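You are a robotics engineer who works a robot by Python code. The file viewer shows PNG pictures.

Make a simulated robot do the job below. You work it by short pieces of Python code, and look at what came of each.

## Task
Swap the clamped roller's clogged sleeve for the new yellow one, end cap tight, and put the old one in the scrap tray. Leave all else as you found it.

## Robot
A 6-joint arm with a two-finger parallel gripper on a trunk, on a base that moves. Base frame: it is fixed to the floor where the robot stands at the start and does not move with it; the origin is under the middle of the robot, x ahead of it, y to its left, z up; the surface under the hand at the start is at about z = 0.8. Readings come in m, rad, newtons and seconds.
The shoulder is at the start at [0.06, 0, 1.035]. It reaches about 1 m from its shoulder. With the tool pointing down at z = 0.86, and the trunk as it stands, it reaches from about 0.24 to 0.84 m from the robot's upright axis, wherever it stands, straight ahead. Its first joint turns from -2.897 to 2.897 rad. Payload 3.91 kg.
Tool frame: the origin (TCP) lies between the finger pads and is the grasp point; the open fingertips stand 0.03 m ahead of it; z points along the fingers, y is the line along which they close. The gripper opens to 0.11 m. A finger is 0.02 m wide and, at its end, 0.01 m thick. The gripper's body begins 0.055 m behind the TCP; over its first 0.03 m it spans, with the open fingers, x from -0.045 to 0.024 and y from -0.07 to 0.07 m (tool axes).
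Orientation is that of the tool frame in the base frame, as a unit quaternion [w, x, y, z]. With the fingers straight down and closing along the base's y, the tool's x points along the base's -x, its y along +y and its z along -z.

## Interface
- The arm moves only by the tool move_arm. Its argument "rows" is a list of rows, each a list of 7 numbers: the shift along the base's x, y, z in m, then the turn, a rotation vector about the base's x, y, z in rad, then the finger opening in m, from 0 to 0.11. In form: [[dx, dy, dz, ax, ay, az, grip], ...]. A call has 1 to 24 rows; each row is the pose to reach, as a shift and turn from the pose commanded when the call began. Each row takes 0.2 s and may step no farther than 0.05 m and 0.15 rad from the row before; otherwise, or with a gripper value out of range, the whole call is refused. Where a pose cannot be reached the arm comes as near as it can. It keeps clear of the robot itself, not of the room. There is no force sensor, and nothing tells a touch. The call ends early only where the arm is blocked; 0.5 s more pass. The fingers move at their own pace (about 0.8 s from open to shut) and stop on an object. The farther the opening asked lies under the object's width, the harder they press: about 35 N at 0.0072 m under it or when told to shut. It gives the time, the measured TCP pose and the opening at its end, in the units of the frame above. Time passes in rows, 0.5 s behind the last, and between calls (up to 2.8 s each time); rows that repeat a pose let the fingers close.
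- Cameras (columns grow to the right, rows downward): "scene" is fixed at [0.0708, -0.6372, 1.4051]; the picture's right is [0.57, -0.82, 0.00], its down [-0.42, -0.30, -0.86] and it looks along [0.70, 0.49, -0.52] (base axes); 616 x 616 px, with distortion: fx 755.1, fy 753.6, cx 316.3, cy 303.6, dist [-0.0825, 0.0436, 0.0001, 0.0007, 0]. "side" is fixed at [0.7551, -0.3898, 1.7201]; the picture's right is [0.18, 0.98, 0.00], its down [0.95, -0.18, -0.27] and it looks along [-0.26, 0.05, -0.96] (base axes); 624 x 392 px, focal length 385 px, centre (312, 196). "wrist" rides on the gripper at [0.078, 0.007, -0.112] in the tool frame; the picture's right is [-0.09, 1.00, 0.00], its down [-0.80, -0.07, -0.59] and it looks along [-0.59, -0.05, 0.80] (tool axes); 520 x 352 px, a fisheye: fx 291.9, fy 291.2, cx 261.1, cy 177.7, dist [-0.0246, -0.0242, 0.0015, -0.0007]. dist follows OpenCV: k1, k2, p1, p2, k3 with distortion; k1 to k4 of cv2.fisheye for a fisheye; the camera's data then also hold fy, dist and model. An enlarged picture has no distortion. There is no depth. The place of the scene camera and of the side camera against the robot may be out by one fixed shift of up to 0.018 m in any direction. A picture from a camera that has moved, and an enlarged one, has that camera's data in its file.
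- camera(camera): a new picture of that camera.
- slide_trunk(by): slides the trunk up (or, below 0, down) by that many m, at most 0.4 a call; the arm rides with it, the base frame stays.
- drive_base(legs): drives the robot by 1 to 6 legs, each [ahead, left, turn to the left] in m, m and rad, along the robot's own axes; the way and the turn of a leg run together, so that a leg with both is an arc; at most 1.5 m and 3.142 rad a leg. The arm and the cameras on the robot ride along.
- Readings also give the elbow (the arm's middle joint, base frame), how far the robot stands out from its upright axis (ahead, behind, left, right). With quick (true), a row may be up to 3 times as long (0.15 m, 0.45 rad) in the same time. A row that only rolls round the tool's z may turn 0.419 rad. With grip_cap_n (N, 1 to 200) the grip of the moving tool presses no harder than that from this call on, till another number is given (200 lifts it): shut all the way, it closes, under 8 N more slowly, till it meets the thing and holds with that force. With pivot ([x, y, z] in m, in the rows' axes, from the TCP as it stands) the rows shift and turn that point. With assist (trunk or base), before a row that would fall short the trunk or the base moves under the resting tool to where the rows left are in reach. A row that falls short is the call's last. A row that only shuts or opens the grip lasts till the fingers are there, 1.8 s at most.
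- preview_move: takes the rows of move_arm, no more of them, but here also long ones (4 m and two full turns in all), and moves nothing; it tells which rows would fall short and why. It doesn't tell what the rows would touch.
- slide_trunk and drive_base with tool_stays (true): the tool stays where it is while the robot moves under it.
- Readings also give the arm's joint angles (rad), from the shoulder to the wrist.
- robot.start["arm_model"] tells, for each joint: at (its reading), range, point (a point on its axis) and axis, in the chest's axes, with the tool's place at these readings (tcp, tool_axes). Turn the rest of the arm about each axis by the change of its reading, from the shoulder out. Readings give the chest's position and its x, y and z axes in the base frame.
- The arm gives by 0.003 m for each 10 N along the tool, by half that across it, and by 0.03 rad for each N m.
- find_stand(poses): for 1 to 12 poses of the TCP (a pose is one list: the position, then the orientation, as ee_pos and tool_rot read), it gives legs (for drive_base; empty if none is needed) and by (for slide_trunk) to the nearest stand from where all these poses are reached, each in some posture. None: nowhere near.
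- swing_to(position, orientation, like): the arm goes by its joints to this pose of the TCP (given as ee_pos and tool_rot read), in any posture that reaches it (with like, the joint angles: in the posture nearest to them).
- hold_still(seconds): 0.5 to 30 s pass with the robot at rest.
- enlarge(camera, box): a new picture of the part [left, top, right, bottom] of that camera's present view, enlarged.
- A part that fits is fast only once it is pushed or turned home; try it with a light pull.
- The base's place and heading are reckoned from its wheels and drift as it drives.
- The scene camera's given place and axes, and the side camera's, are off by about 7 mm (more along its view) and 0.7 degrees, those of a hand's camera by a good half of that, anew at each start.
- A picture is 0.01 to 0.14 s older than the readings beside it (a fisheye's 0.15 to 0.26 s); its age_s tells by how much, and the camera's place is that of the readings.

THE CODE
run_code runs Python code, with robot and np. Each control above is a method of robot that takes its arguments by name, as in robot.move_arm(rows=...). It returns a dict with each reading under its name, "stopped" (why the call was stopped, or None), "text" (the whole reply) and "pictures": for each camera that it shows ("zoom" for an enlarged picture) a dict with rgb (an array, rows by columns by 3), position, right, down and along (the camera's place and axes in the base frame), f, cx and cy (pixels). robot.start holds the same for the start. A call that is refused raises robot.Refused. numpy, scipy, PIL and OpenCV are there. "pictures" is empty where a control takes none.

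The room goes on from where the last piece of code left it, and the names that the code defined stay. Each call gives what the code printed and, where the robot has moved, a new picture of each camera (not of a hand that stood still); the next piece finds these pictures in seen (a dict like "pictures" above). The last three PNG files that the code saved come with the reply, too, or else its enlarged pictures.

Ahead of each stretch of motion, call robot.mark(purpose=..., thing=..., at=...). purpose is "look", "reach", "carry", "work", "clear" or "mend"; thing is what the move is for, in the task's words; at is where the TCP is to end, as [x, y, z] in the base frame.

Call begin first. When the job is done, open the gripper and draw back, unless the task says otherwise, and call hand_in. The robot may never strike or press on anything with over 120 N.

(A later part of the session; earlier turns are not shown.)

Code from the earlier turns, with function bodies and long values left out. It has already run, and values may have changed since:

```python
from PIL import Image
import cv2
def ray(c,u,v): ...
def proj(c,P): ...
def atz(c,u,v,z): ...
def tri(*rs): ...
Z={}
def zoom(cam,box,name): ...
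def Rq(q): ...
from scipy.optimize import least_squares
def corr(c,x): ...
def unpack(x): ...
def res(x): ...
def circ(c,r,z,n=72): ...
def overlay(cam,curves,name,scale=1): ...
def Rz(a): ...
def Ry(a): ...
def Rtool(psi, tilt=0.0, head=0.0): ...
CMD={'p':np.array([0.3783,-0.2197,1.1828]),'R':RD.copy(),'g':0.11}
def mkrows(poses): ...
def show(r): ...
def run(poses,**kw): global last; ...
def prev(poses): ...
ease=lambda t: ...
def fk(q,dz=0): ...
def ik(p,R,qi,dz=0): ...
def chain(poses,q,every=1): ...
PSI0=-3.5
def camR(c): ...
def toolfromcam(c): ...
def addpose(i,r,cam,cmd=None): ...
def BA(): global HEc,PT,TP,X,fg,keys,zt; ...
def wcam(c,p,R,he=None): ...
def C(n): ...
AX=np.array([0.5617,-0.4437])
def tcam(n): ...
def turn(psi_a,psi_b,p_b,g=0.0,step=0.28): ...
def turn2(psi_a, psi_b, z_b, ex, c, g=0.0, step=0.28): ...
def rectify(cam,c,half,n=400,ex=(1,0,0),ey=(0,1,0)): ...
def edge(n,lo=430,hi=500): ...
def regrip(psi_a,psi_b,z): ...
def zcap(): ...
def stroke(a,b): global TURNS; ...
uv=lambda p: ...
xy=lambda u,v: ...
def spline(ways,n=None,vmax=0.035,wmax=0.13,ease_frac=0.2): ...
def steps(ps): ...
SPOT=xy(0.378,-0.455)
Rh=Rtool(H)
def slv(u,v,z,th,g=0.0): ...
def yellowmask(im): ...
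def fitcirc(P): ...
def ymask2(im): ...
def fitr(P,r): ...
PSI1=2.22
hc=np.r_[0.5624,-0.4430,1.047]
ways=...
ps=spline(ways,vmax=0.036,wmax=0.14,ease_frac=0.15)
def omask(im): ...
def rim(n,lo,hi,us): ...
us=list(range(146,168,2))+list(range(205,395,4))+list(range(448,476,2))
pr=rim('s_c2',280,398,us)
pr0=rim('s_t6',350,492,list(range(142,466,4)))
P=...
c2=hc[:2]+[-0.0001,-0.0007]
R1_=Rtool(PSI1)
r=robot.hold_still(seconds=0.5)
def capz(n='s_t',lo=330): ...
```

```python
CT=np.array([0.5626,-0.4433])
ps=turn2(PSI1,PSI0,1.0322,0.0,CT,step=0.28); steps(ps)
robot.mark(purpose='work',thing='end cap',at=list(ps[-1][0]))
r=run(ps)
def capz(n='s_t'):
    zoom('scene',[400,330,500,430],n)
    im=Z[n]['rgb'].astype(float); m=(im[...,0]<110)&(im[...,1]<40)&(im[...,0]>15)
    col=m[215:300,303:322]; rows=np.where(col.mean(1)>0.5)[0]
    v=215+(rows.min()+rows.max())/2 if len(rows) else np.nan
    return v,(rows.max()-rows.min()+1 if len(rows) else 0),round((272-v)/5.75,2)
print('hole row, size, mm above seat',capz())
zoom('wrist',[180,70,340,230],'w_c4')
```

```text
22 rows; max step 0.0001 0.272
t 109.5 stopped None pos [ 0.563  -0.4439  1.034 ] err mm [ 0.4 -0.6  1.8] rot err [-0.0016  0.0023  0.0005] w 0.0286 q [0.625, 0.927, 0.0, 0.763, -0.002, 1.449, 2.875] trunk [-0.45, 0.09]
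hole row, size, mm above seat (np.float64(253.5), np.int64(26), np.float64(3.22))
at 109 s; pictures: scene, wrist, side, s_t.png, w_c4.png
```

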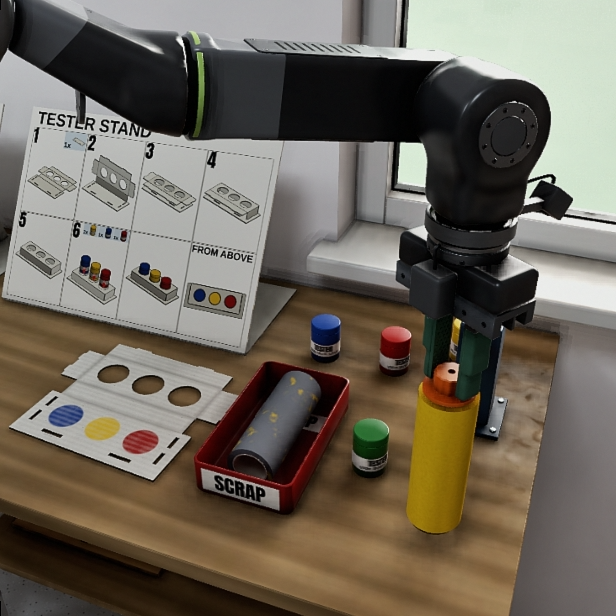

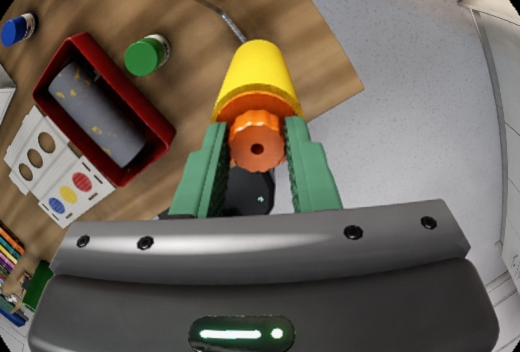

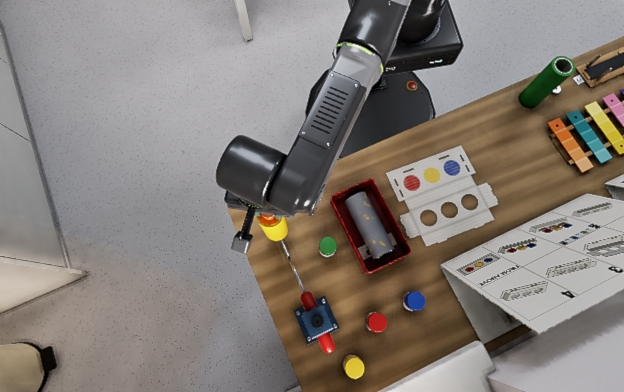

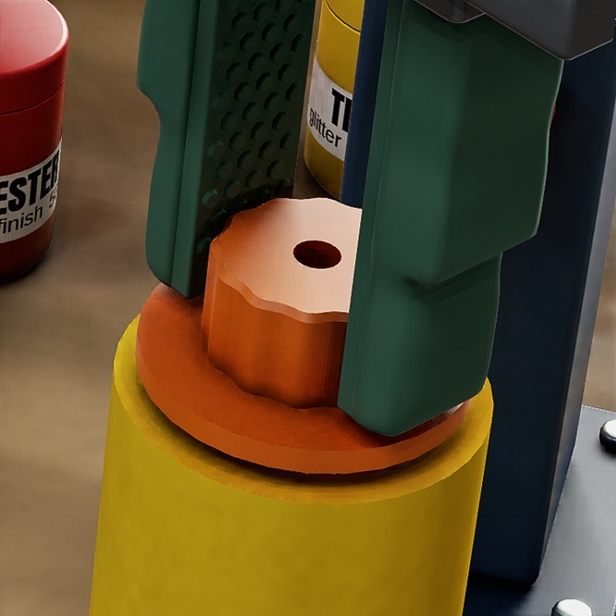

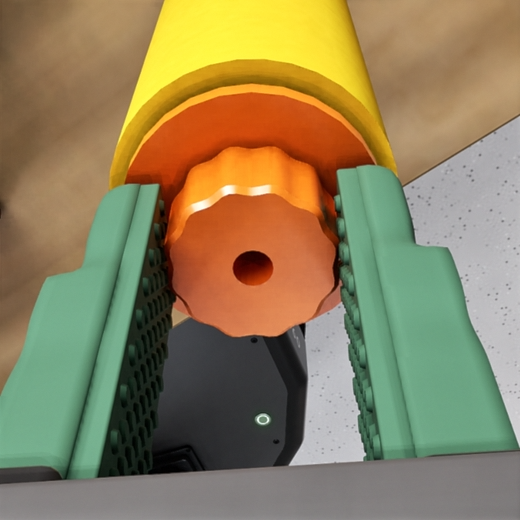

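```python
CC=CT.copy(); gap=3.15
for k in range(3):
    z=1.0313+gap/1000
    robot.mark(purpose='work',thing='end cap',at=list(np.r_[CT,z-0.0015]))
    r=run(regrip(PSI0,PSI1,z))
    assert 0.027<r['width']<0.031
    r=run(turn2(PSI1,PSI0,z-0.0015,0.0,CT,step=0.28))
    v,sz,g=capz(); print('stroke',k+2,v,sz,g)
    if r['stopped'] or abs((gap-g)-0.91)>0.35: print('check'); gap=g; break
    gap=g
zoom('wrist',[180,70,340,230],'w_c5')
```

```text
t 114.5 stopped None pos [ 0.5628 -0.4441  1.0338] err mm [ 0.2 -0.8 -0.7] rot err [-0.0027  0.0036 -0.0012] w 0.0288 q [0.625, 0.925, 0.0, 0.766, -0.003, 1.449, -2.841] trunk [-0.45, 0.09]
t 119.3 stopped None pos [ 0.5634 -0.4435  1.0331] err mm [ 0.8 -0.2  0.1] rot err [-0.0039  0.0007 -0.0034] w 0.0288 q [0.623, 0.925, 0.0, 0.771, -0.003, 1.442, 2.882] trunk [-0.45, 0.09]
stroke 2 259.0 27 2.26
t 124.8 stopped None pos [ 0.563  -0.4434  1.0335] err mm [ 0.4 -0.1 -0.1] rot err [0.0009 0.0063 0.0032] w 0.0288 q [0.625, 0.929, 0.0, 0.761, -0.003, 1.456, -2.848] trunk [-0.45, 0.09]
t 129.6 stopped None pos [ 0.5621 -0.4434  1.0322] err mm [-0.5 -0.1  0.1] rot err [0.     0.     0.0005] w 0.0288 q [0.625, 0.929, 0.0, 0.768, -0.003, 1.445, 2.876] trunk [-0.45, 0.09]
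stroke 3 264.5 26 1.3
t 134.9 stopped None pos [ 0.5624 -0.4436  1.0326] err mm [-0.2 -0.3 -0. ] rot err [-0.0018  0.0009 -0.003 ] w 0.0288 q [0.625, 0.929, 0.0, 0.764, -0.002, 1.447, -2.843] trunk [-0.45, 0.09]
t 139.7 stopped None pos [ 0.5634 -0.4455  1.0321] err mm [ 0.8 -2.2  1. ] rot err [-0.0007 -0.0039 -0.0058] w 0.0288 q [0.627, 0.927, 0.0, 0.77, 0.003, 1.44, 2.878] trunk [-0.45, 0.09]
stroke 4 270.0 27 0.35
at 140 s; pictures: scene, wrist, side, s_t.png, w_c5.png
```

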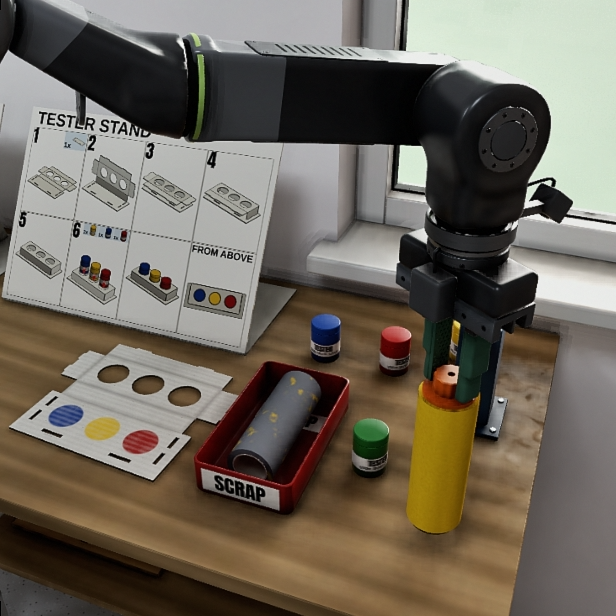

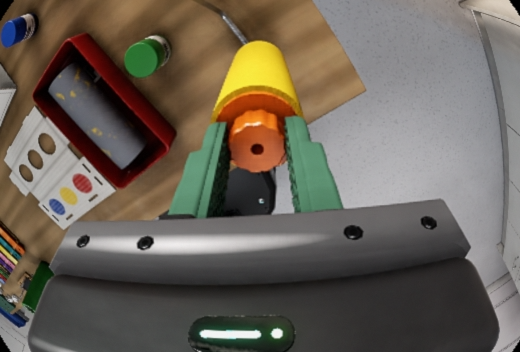

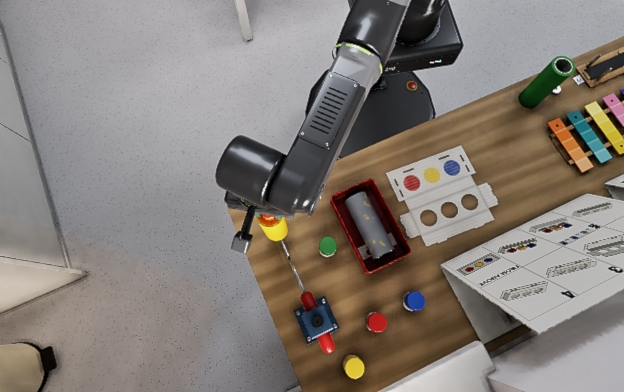

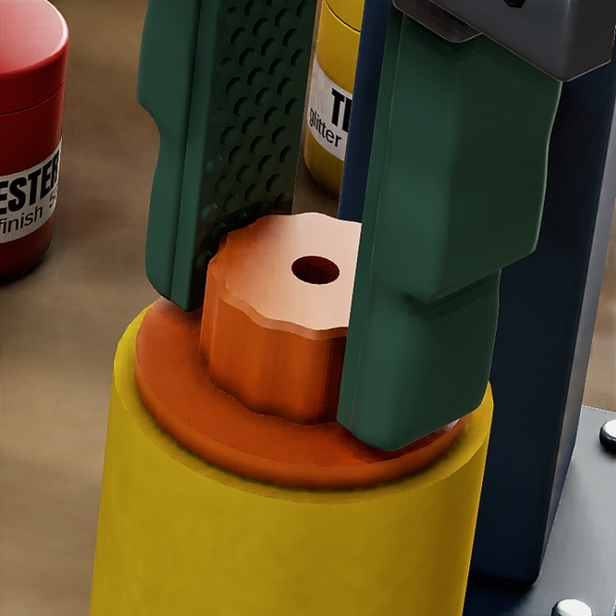

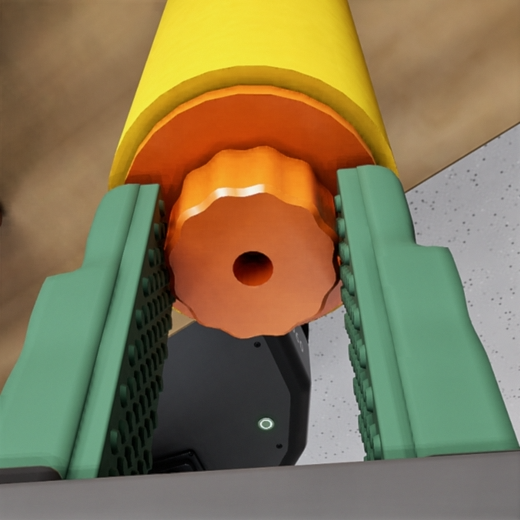

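```python
def holerow(n):
    im=Z[n]['rgb'].astype(float); s=im[235:300,308:323,1].mean(1); w=np.clip((90-s)/60,0,1); return round(235+float((w*np.arange(len(w))).sum()/w.sum()),2)
print('tight ref',holerow('s_g1'),'now',holerow('s_t'),'0.91 turn',holerow('s_g2'))
z=1.0316
robot.mark(purpose='work',thing='end cap',at=list(np.r_[CT,1.0308]))
r=run(regrip(PSI0,0.6,z))
zoom('wrist',[180,70,340,230],'w_f0')
ps=[(np.r_[CT,z-0.0008*min(1,(0.6-a)/1.5)],Rtool(a),0.0) for a in(0.47,0.22,-0.03,-0.28,-0.53,-0.78,-1.0,-1.18,-1.33,-1.45,-1.55,-1.62)]
r=run(ps); r=robot.hold_still(seconds=0.5); show(r)
zoom('wrist',[180,70,340,230],'w_f1'); zoom('scene',[400,330,500,430],'s_f1')
def lobes(ns):
    Image.fromarray(np.hstack([rectify(tcam(n),[0,0,0.0163],0.018,ex=(0,1,0),ey=(-1,0,0)) for n in ns])).save('o1.png')
lobes(['w_f0','w_f1'])
```

```text
tight ref 271.95 now 269.73 0.91 turn 266.6
t 144.1 stopped None pos [ 0.5628 -0.4431  1.03  ] err mm [ 0.2  0.2 -1.6] rot err [-0.0013 -0.0025  0.0049] w 0.0285 q [0.625, 0.927, 0.0, 0.771, 0.0, 1.438, -1.229] trunk [-0.45, 0.09]
t 147.2 stopped None pos [ 0.563  -0.4428  1.0307] err mm [ 0.4  0.5 -0.1] rot err [-0.0013  0.0043  0.0068] w 0.0284 q [0.625, 0.929, 0.0, 0.771, -0.002, 1.443, 0.99] trunk [-0.45, 0.09]
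t 147.7 stopped None pos [ 0.563  -0.4428  1.0307] err mm [ 0.4  0.5 -0.1] rot err [-0.0013  0.0043  0.0053] w 0.0283 q [0.625, 0.929, 0.0, 0.771, -0.002, 1.443, 0.99] trunk [-0.45, 0.09]
at 148 s; pictures: scene, wrist, side, w_f1.png, s_f1.png, o1.png
```

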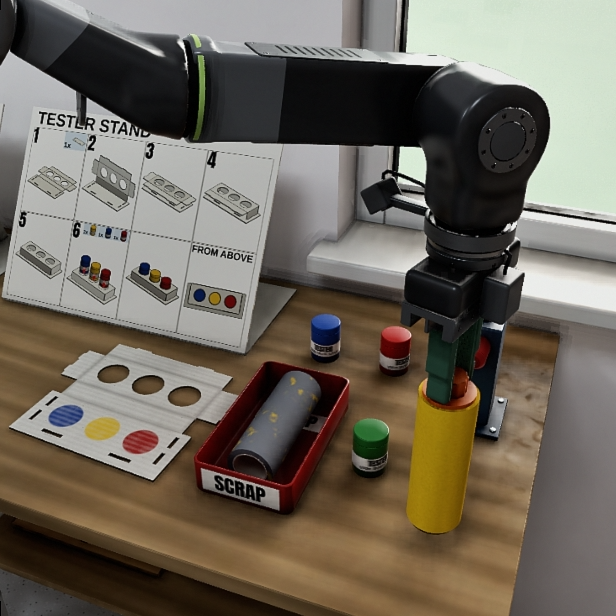

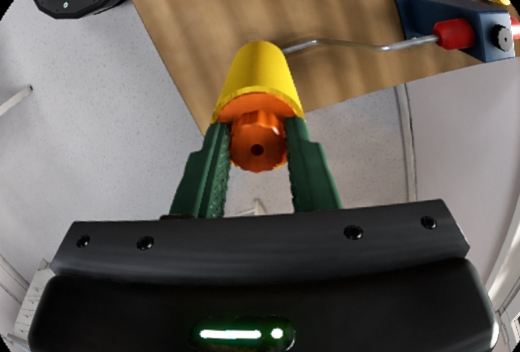

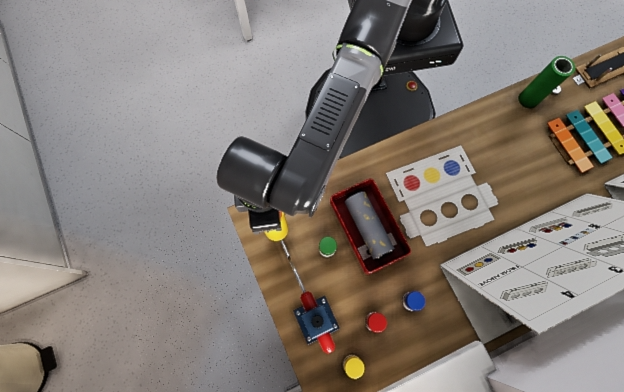

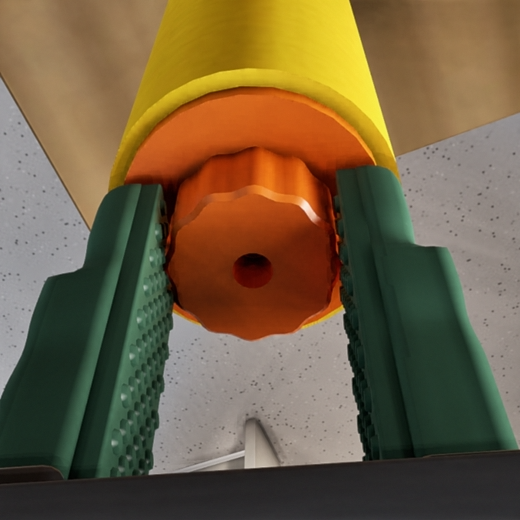

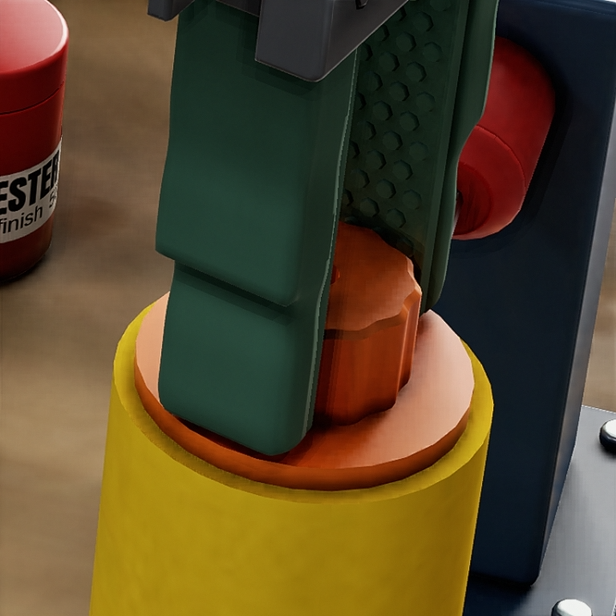

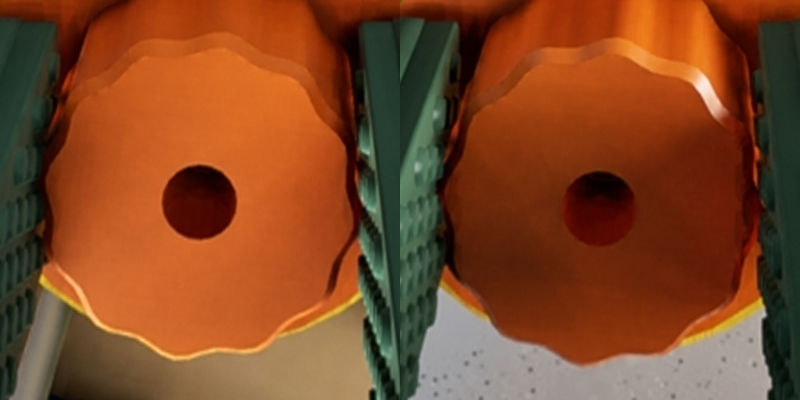

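```python
pz=CMD['p'].copy()
r=run([(pz,Rtool(a),0.0) for a in(-1.68,-1.74,-1.80,-1.85)]); r=robot.hold_still(seconds=0.5); show(r)
zoom('wrist',[180,70,340,230],'w_f2'); zoom('scene',[400,330,500,430],'s_f2')
lobes(['w_f0','w_f1','w_f2'])
```

```text
t 148.8 stopped None pos [ 0.563  -0.4432  1.0308] err mm [ 0.4  0.1 -0. ] rot err [-0.0012  0.0016  0.0126] w 0.0278 q [0.625, 0.929, 0.0, 0.771, 0.0, 1.442, 1.213] trunk [-0.45, 0.09]
t 149.3 stopped None pos [ 0.563  -0.4432  1.0308] err mm [ 0.4  0.1 -0. ] rot err [0.0004 0.0028 0.0082] w 0.0277 q [0.625, 0.929, 0.0, 0.77, -0.002, 1.443, 1.216] trunk [-0.45, 0.09]
at 149 s; pictures: scene, wrist, side, w_f2.png, s_f2.png, o1.png
```

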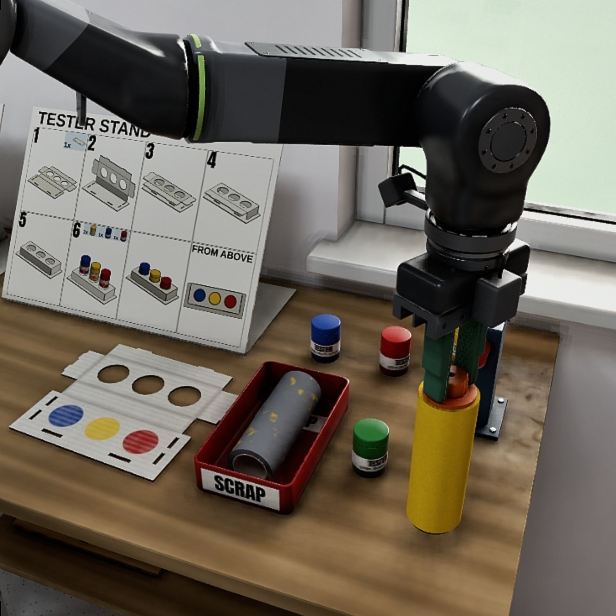

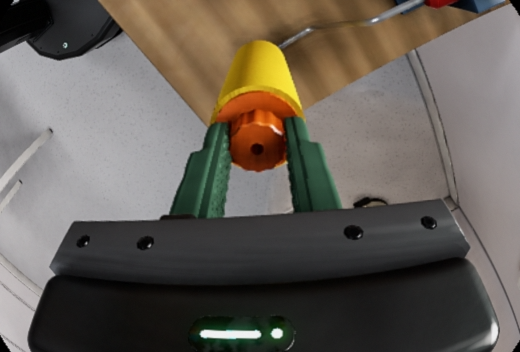

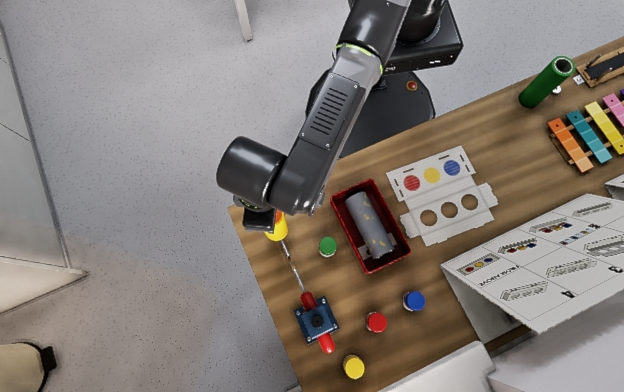

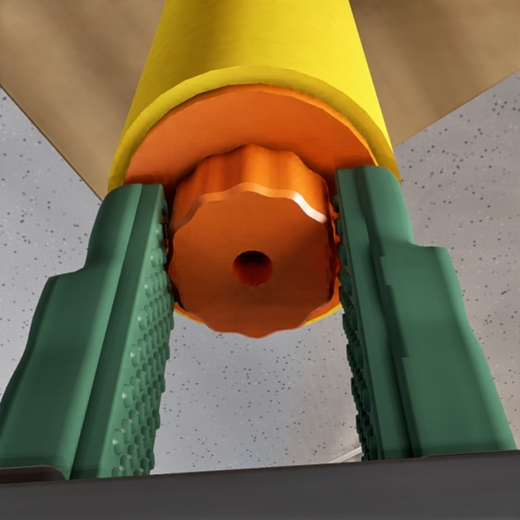

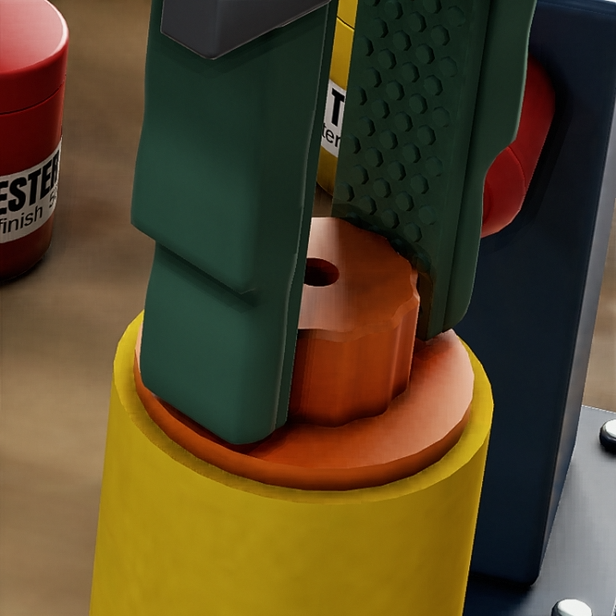

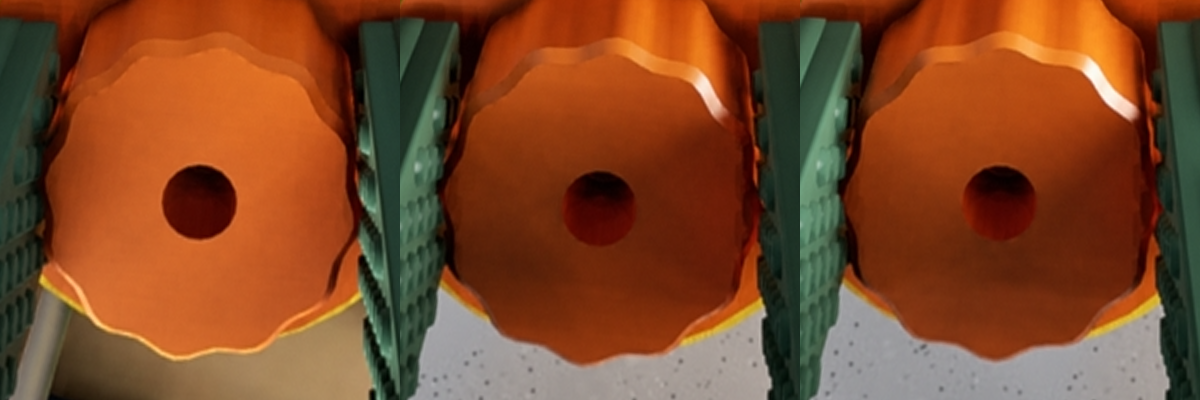

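```python
r=run([(pz,Rtool(a),0.0) for a in(-1.91,-1.97,-2.03,-2.08)]); r=robot.hold_still(seconds=0.5); show(r)
zoom('wrist',[180,70,340,230],'w_f3'); zoom('scene',[400,330,500,430],'s_f3')
lobes(['w_f1','w_f2','w_f3'])
Image.fromarray(np.hstack([cv2.resize(Z[n]['rgb'][200:440,290:440],None,fx=2.5,fy=2.5,interpolation=cv2.INTER_CUBIC) for n in['s_f1','s_f2','s_f3']])).save('o2.png')
```

```text
t 150.4 stopped None pos [ 0.563  -0.4444  1.0293] err mm [ 0.4 -1.1 -1.5] rot err [0.0024 0.0037 0.0134] w 0.0277 q [0.625, 0.93, 0.0, 0.768, -0.002, 1.445, 1.442] trunk [-0.45, 0.09]
t 150.9 stopped None pos [ 0.563  -0.4444  1.0293] err mm [ 0.4 -1.1 -1.5] rot err [-0.0013  0.0062  0.0107] w 0.0277 q [0.625, 0.93, 0.0, 0.766, -0.002, 1.447, 1.447] trunk [-0.45, 0.09]
at 151 s; pictures: scene, wrist, side, s_f3.png, o1.png, o2.png
```

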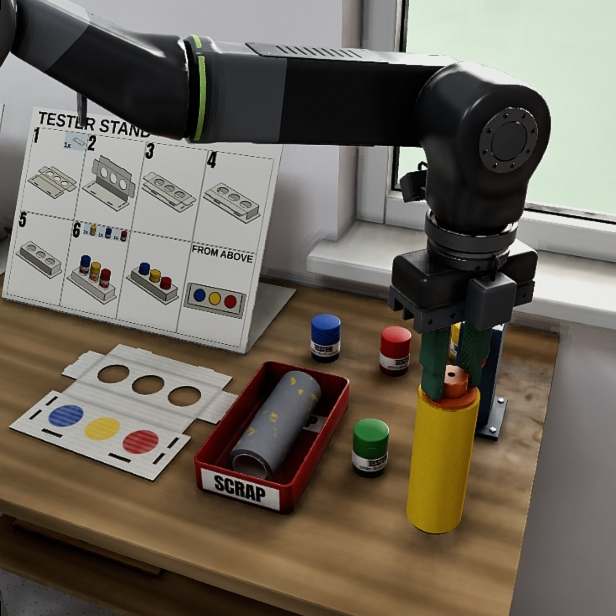

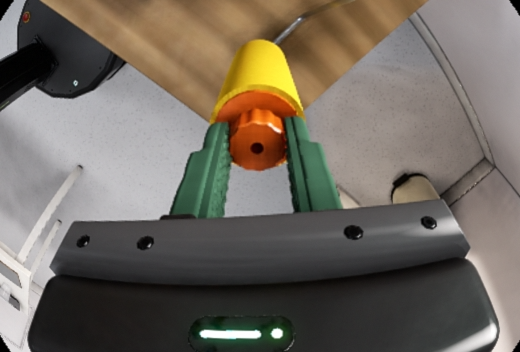

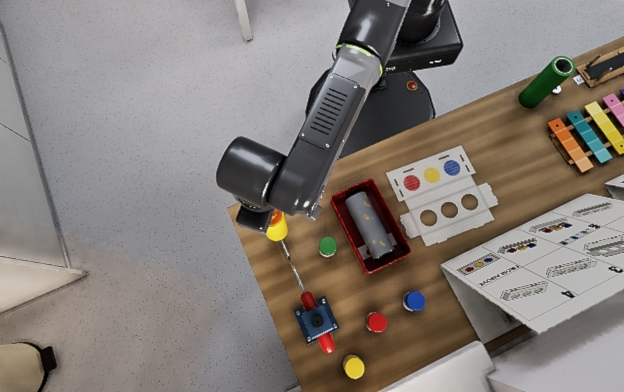

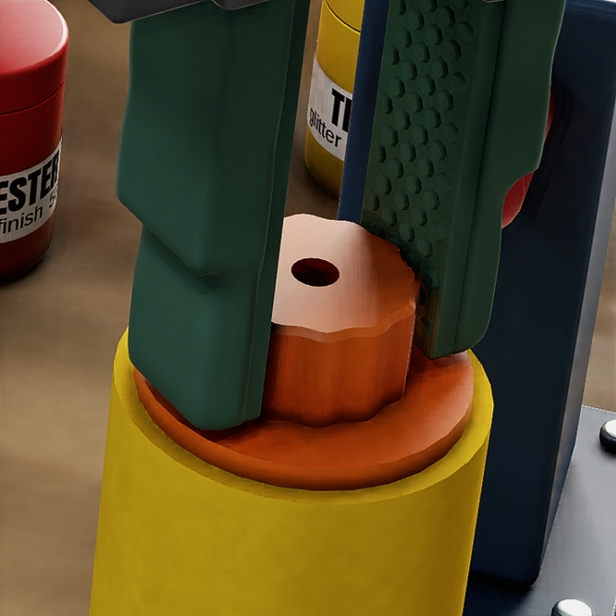

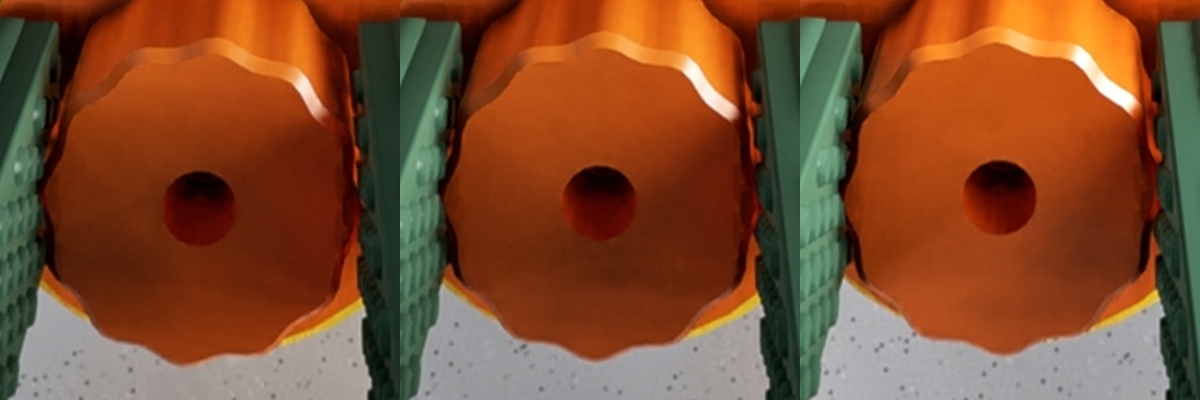

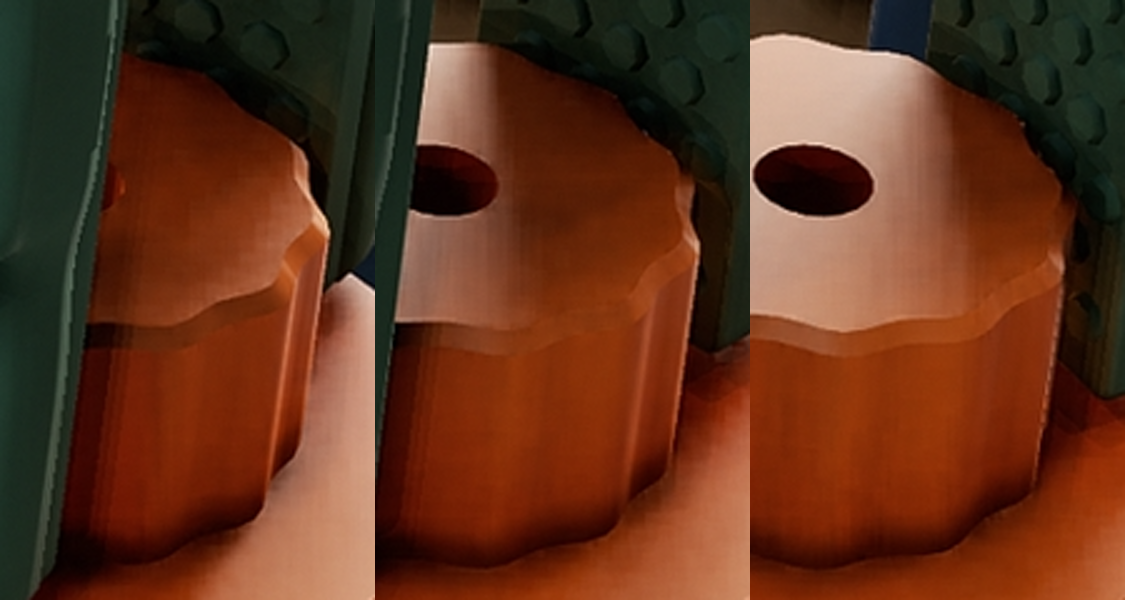

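```python
print(holerow('s_g1'),holerow('s_f3'))
r=run([(pz,Rtool(a),0.0) for a in(-2.14,-2.20,-2.26,-2.32)]); r=robot.hold_still(seconds=0.5); show(r)
zoom('wrist',[180,70,340,230],'w_f4'); zoom('scene',[400,330,500,430],'s_f4')
print(holerow('s_f4'))
lobes(['w_f2','w_f3','w_f4'])
Image.fromarray(np.hstack([cv2.resize(Z[n]['rgb'][200:440,270:420],None,fx=2.5,fy=2.5,interpolation=cv2.INTER_CUBIC) for n in['s_f2','s_f3','s_f4']])).save('o2.png')
```

```text
271.95 271.95
t 152.0 stopped None pos [ 0.5631 -0.4439  1.0301] err mm [ 0.5 -0.6 -0.7] rot err [ 0.0053 -0.0021  0.01  ] w 0.0287 q [0.627, 0.927, 0.0, 0.771, 0.005, 1.442, 1.682] trunk [-0.45, 0.09]
t 152.5 stopped None pos [ 0.5631 -0.4439  1.0301] err mm [ 0.5 -0.6 -0.7] rot err [ 0.0016 -0.0037  0.0082] w 0.0288 q [0.627, 0.925, 0.0, 0.773, 0.003, 1.44, 1.686] trunk [-0.45, 0.09]
271.99
at 153 s; pictures: scene, wrist, side, s_f4.png, o1.png, o2.png
```

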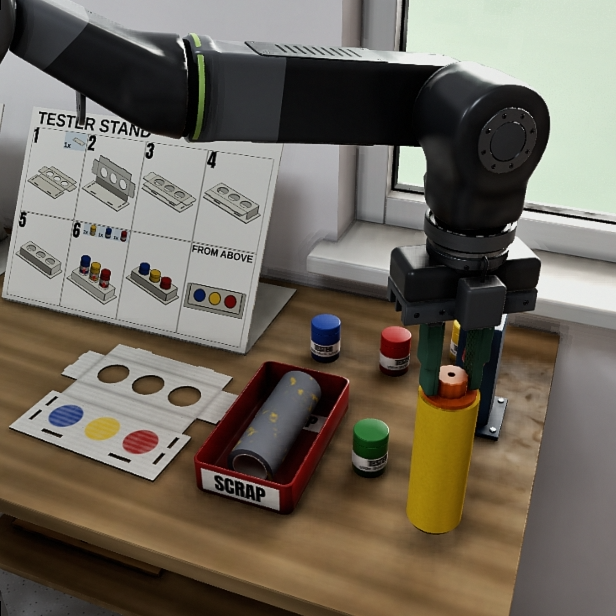

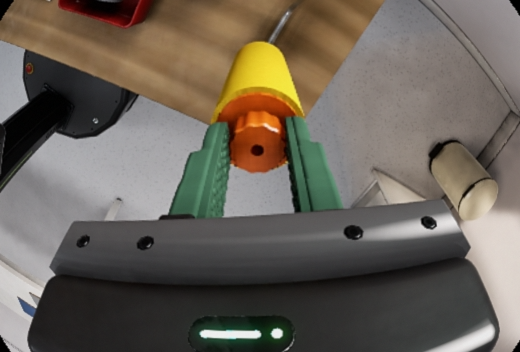

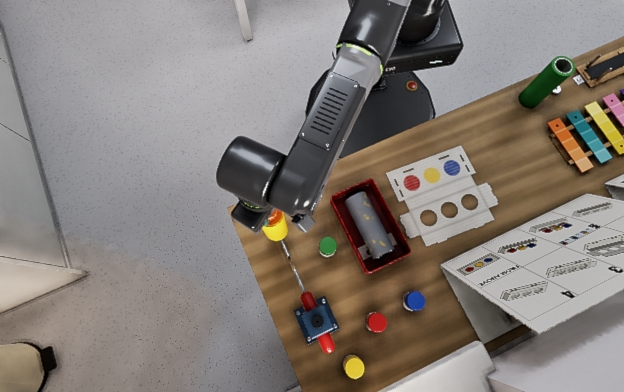

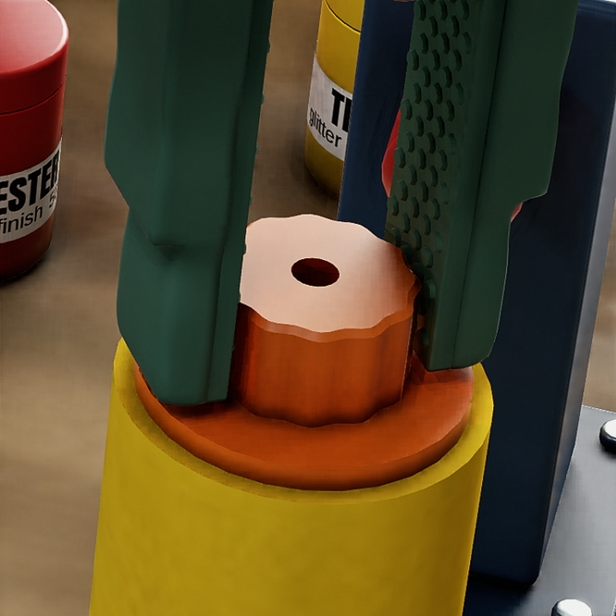

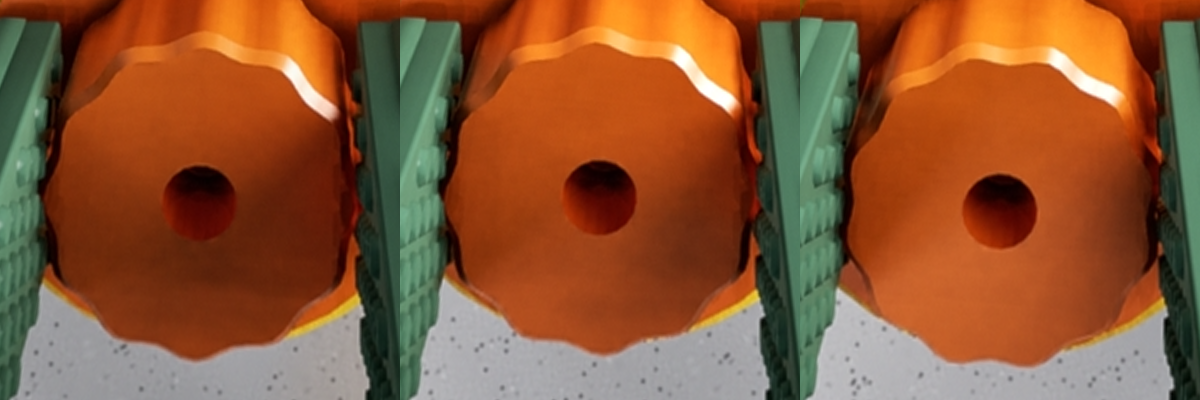

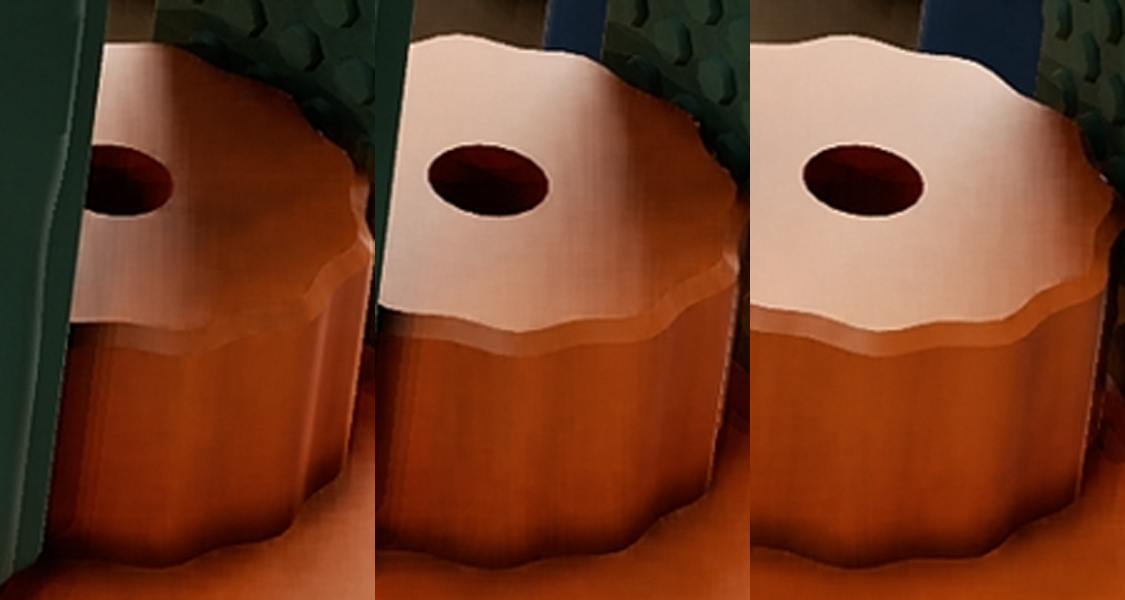

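```python
def prof(n):
    c=atz(C(n),*( (315,210) if n=='s_cap' else (315.3,272)),1.0148)
    a=np.radians(np.arange(0,360,1.0)); rr=np.linspace(0.0125,0.0152,55)
    P=c+np.stack([np.outer(np.cos(a),rr),np.outer(np.sin(a),rr),np.zeros((360,55))],-1)
    q=proj(C(n),P.reshape(-1,3)).reshape(360,55,2).astype(np.float32)
    im=cv2.remap(Z[n]['rgb'],q[...,0],q[...,1],cv2.INTER_LINEAR).astype(float)[...,1]
    w=np.clip((im/im[:,:5].mean(1,keepdims=True)-0.7)/0.2,0,1); return w.sum(1)
for n in['s_cap','s_f3','s_f4']:
    e=prof(n); out=[]
    for lo,hi in[(170,230),(0,60)]:
        a=np.radians(np.arange(lo,hi)); s_=e[lo:hi]-np.polyval(np.polyfit(a,e[lo:hi],1),a)
        out.append(round(np.degrees(np.angle((s_*np.exp(12j*a)).sum()))/12%30,1))
    print(n,out)
Image.fromarray(np.hstack([rectify(C(n),np.r_[AX,1.0148],0.018,ex=(0,-1,0),ey=(-1,0,0)) for n in['s_cap','s_f3','s_f4']])).save('o1.png')
```

```text
s_cap [np.float64(29.1), np.float64(29.7)]
s_f3 [np.float64(27.8), np.float64(29.6)]
s_f4 [np.float64(29.0), np.float64(29.4)]
at 153 s; pictures: o1.png
```

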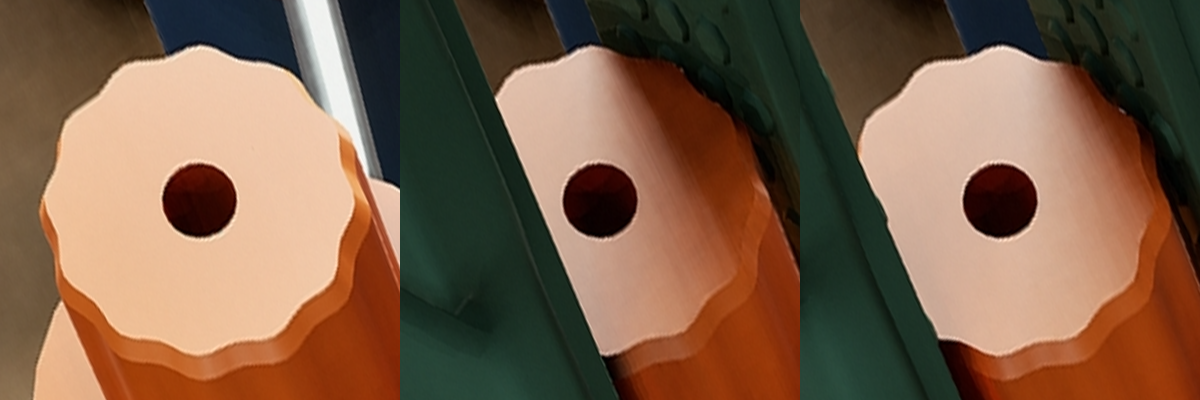

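```python
Rf=CMD['R'].copy(); end=np.array([0.49,-0.36,1.16])
robot.mark(purpose='clear',thing='end cap',at=list(end))
run([(pz,Rf,0.05)])
ps=spline([(pz+[0,0,0.055],Rf,0.075),(end,Rf,0.11)],vmax=0.035); steps(ps)
r=run(ps); r=robot.hold_still(seconds=1.0); show(r)
zoom('scene',[400,340,500,440],'s_end'); zoom('scene',[180,300,560,600],'s_all'); zoom('side',[220,180,380,380],'d_all')
print('hole, start vs end')
for n in['s_cap','s_end']:
    im=Z[n]['rgb'].astype(float); s_=im[175:240,308:323,1].mean(1); w=np.clip((90-s_)/60,0,1); e=prof(n) if n=='s_cap' else None
    print(n,round(175+float((w*np.arange(len(w))).sum()/w.sum()),2))
```

```text
t 153.5 stopped None pos [ 0.5623 -0.4437  1.0325] err mm [-0.3 -0.4  1.7] rot err [ 0.0026 -0.001  -0.0008] w 0.05 q [0.627, 0.927, 0.0, 0.771, 0.003, 1.443, 1.695] trunk [-0.45, 0.09]
8 rows; max step 0.0364 0.0
t 156.2 stopped None pos [ 0.4896 -0.3608  1.1596] err mm [-0.4 -0.8 -0.4] rot err [ 0.0024 -0.0055 -0.0008] w 0.1096 q [0.581, 0.581, 0.0, 1.004, 0.002, 1.552, 1.74] trunk [-0.45, 0.09]
t 157.2 stopped None pos [ 0.4896 -0.3608  1.1597] err mm [-0.4 -0.8 -0.3] rot err [ 0.0024 -0.0055 -0.0008] w 0.1096 q [0.581, 0.581, 0.0, 1.004, 0.002, 1.552, 1.74] trunk [-0.45, 0.09]
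hole, start vs end
s_cap 210.55
s_end 210.72
at 157 s; pictures: scene, wrist, side, s_end.png, s_all.png, d_all.png
```

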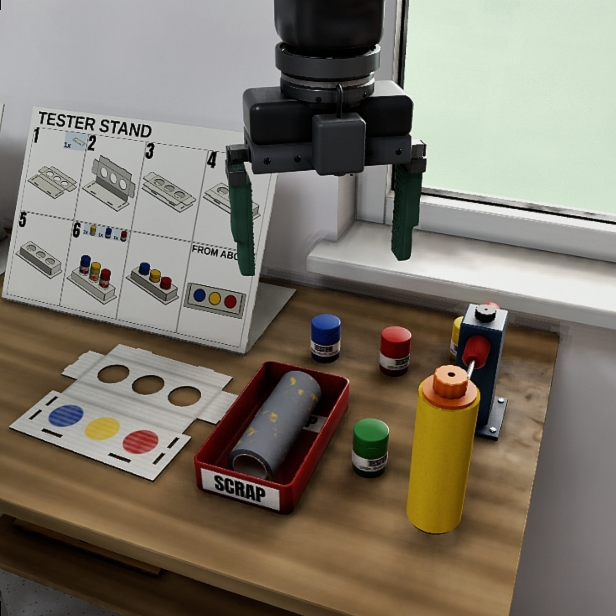

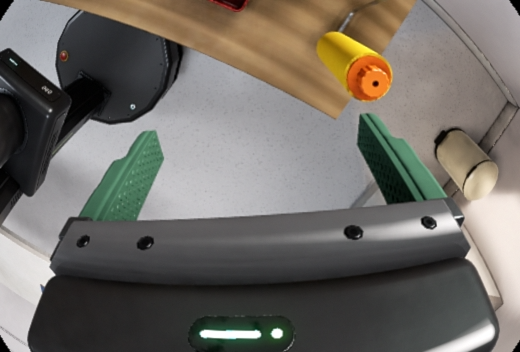

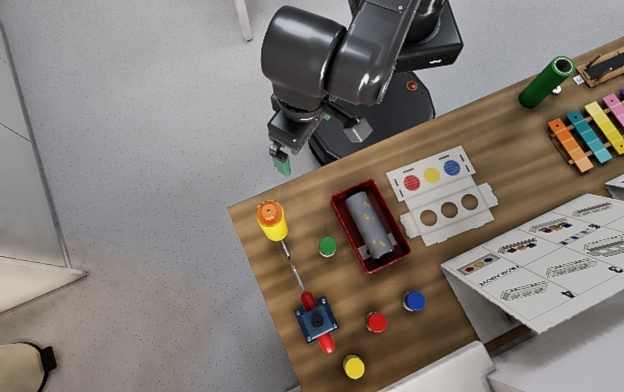

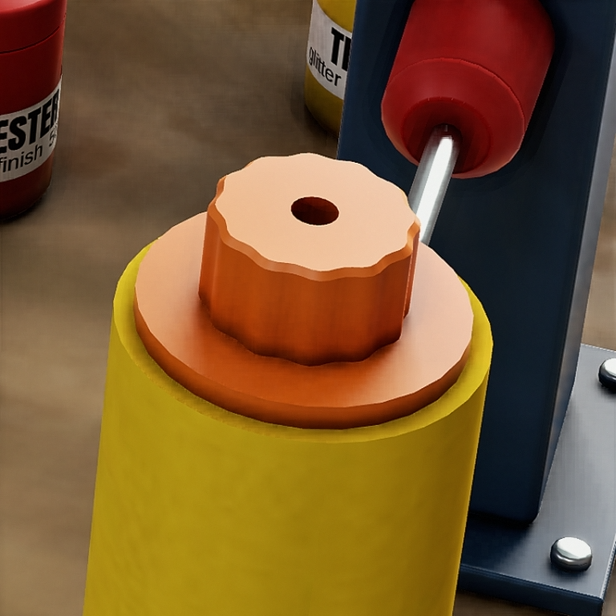

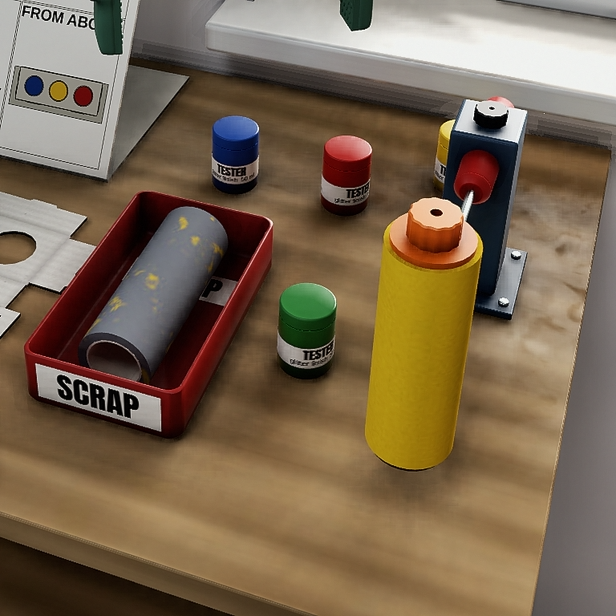

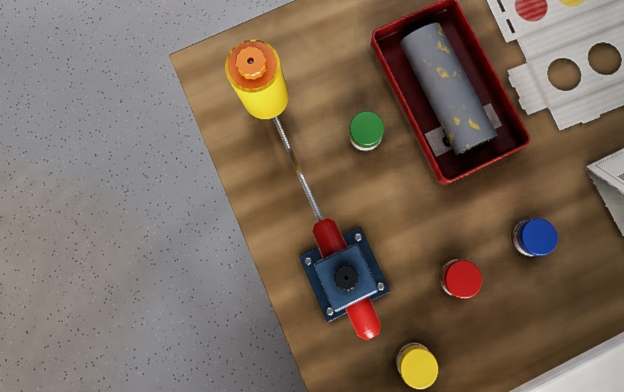

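Request:
hand_in()

```text
Handed in.
```

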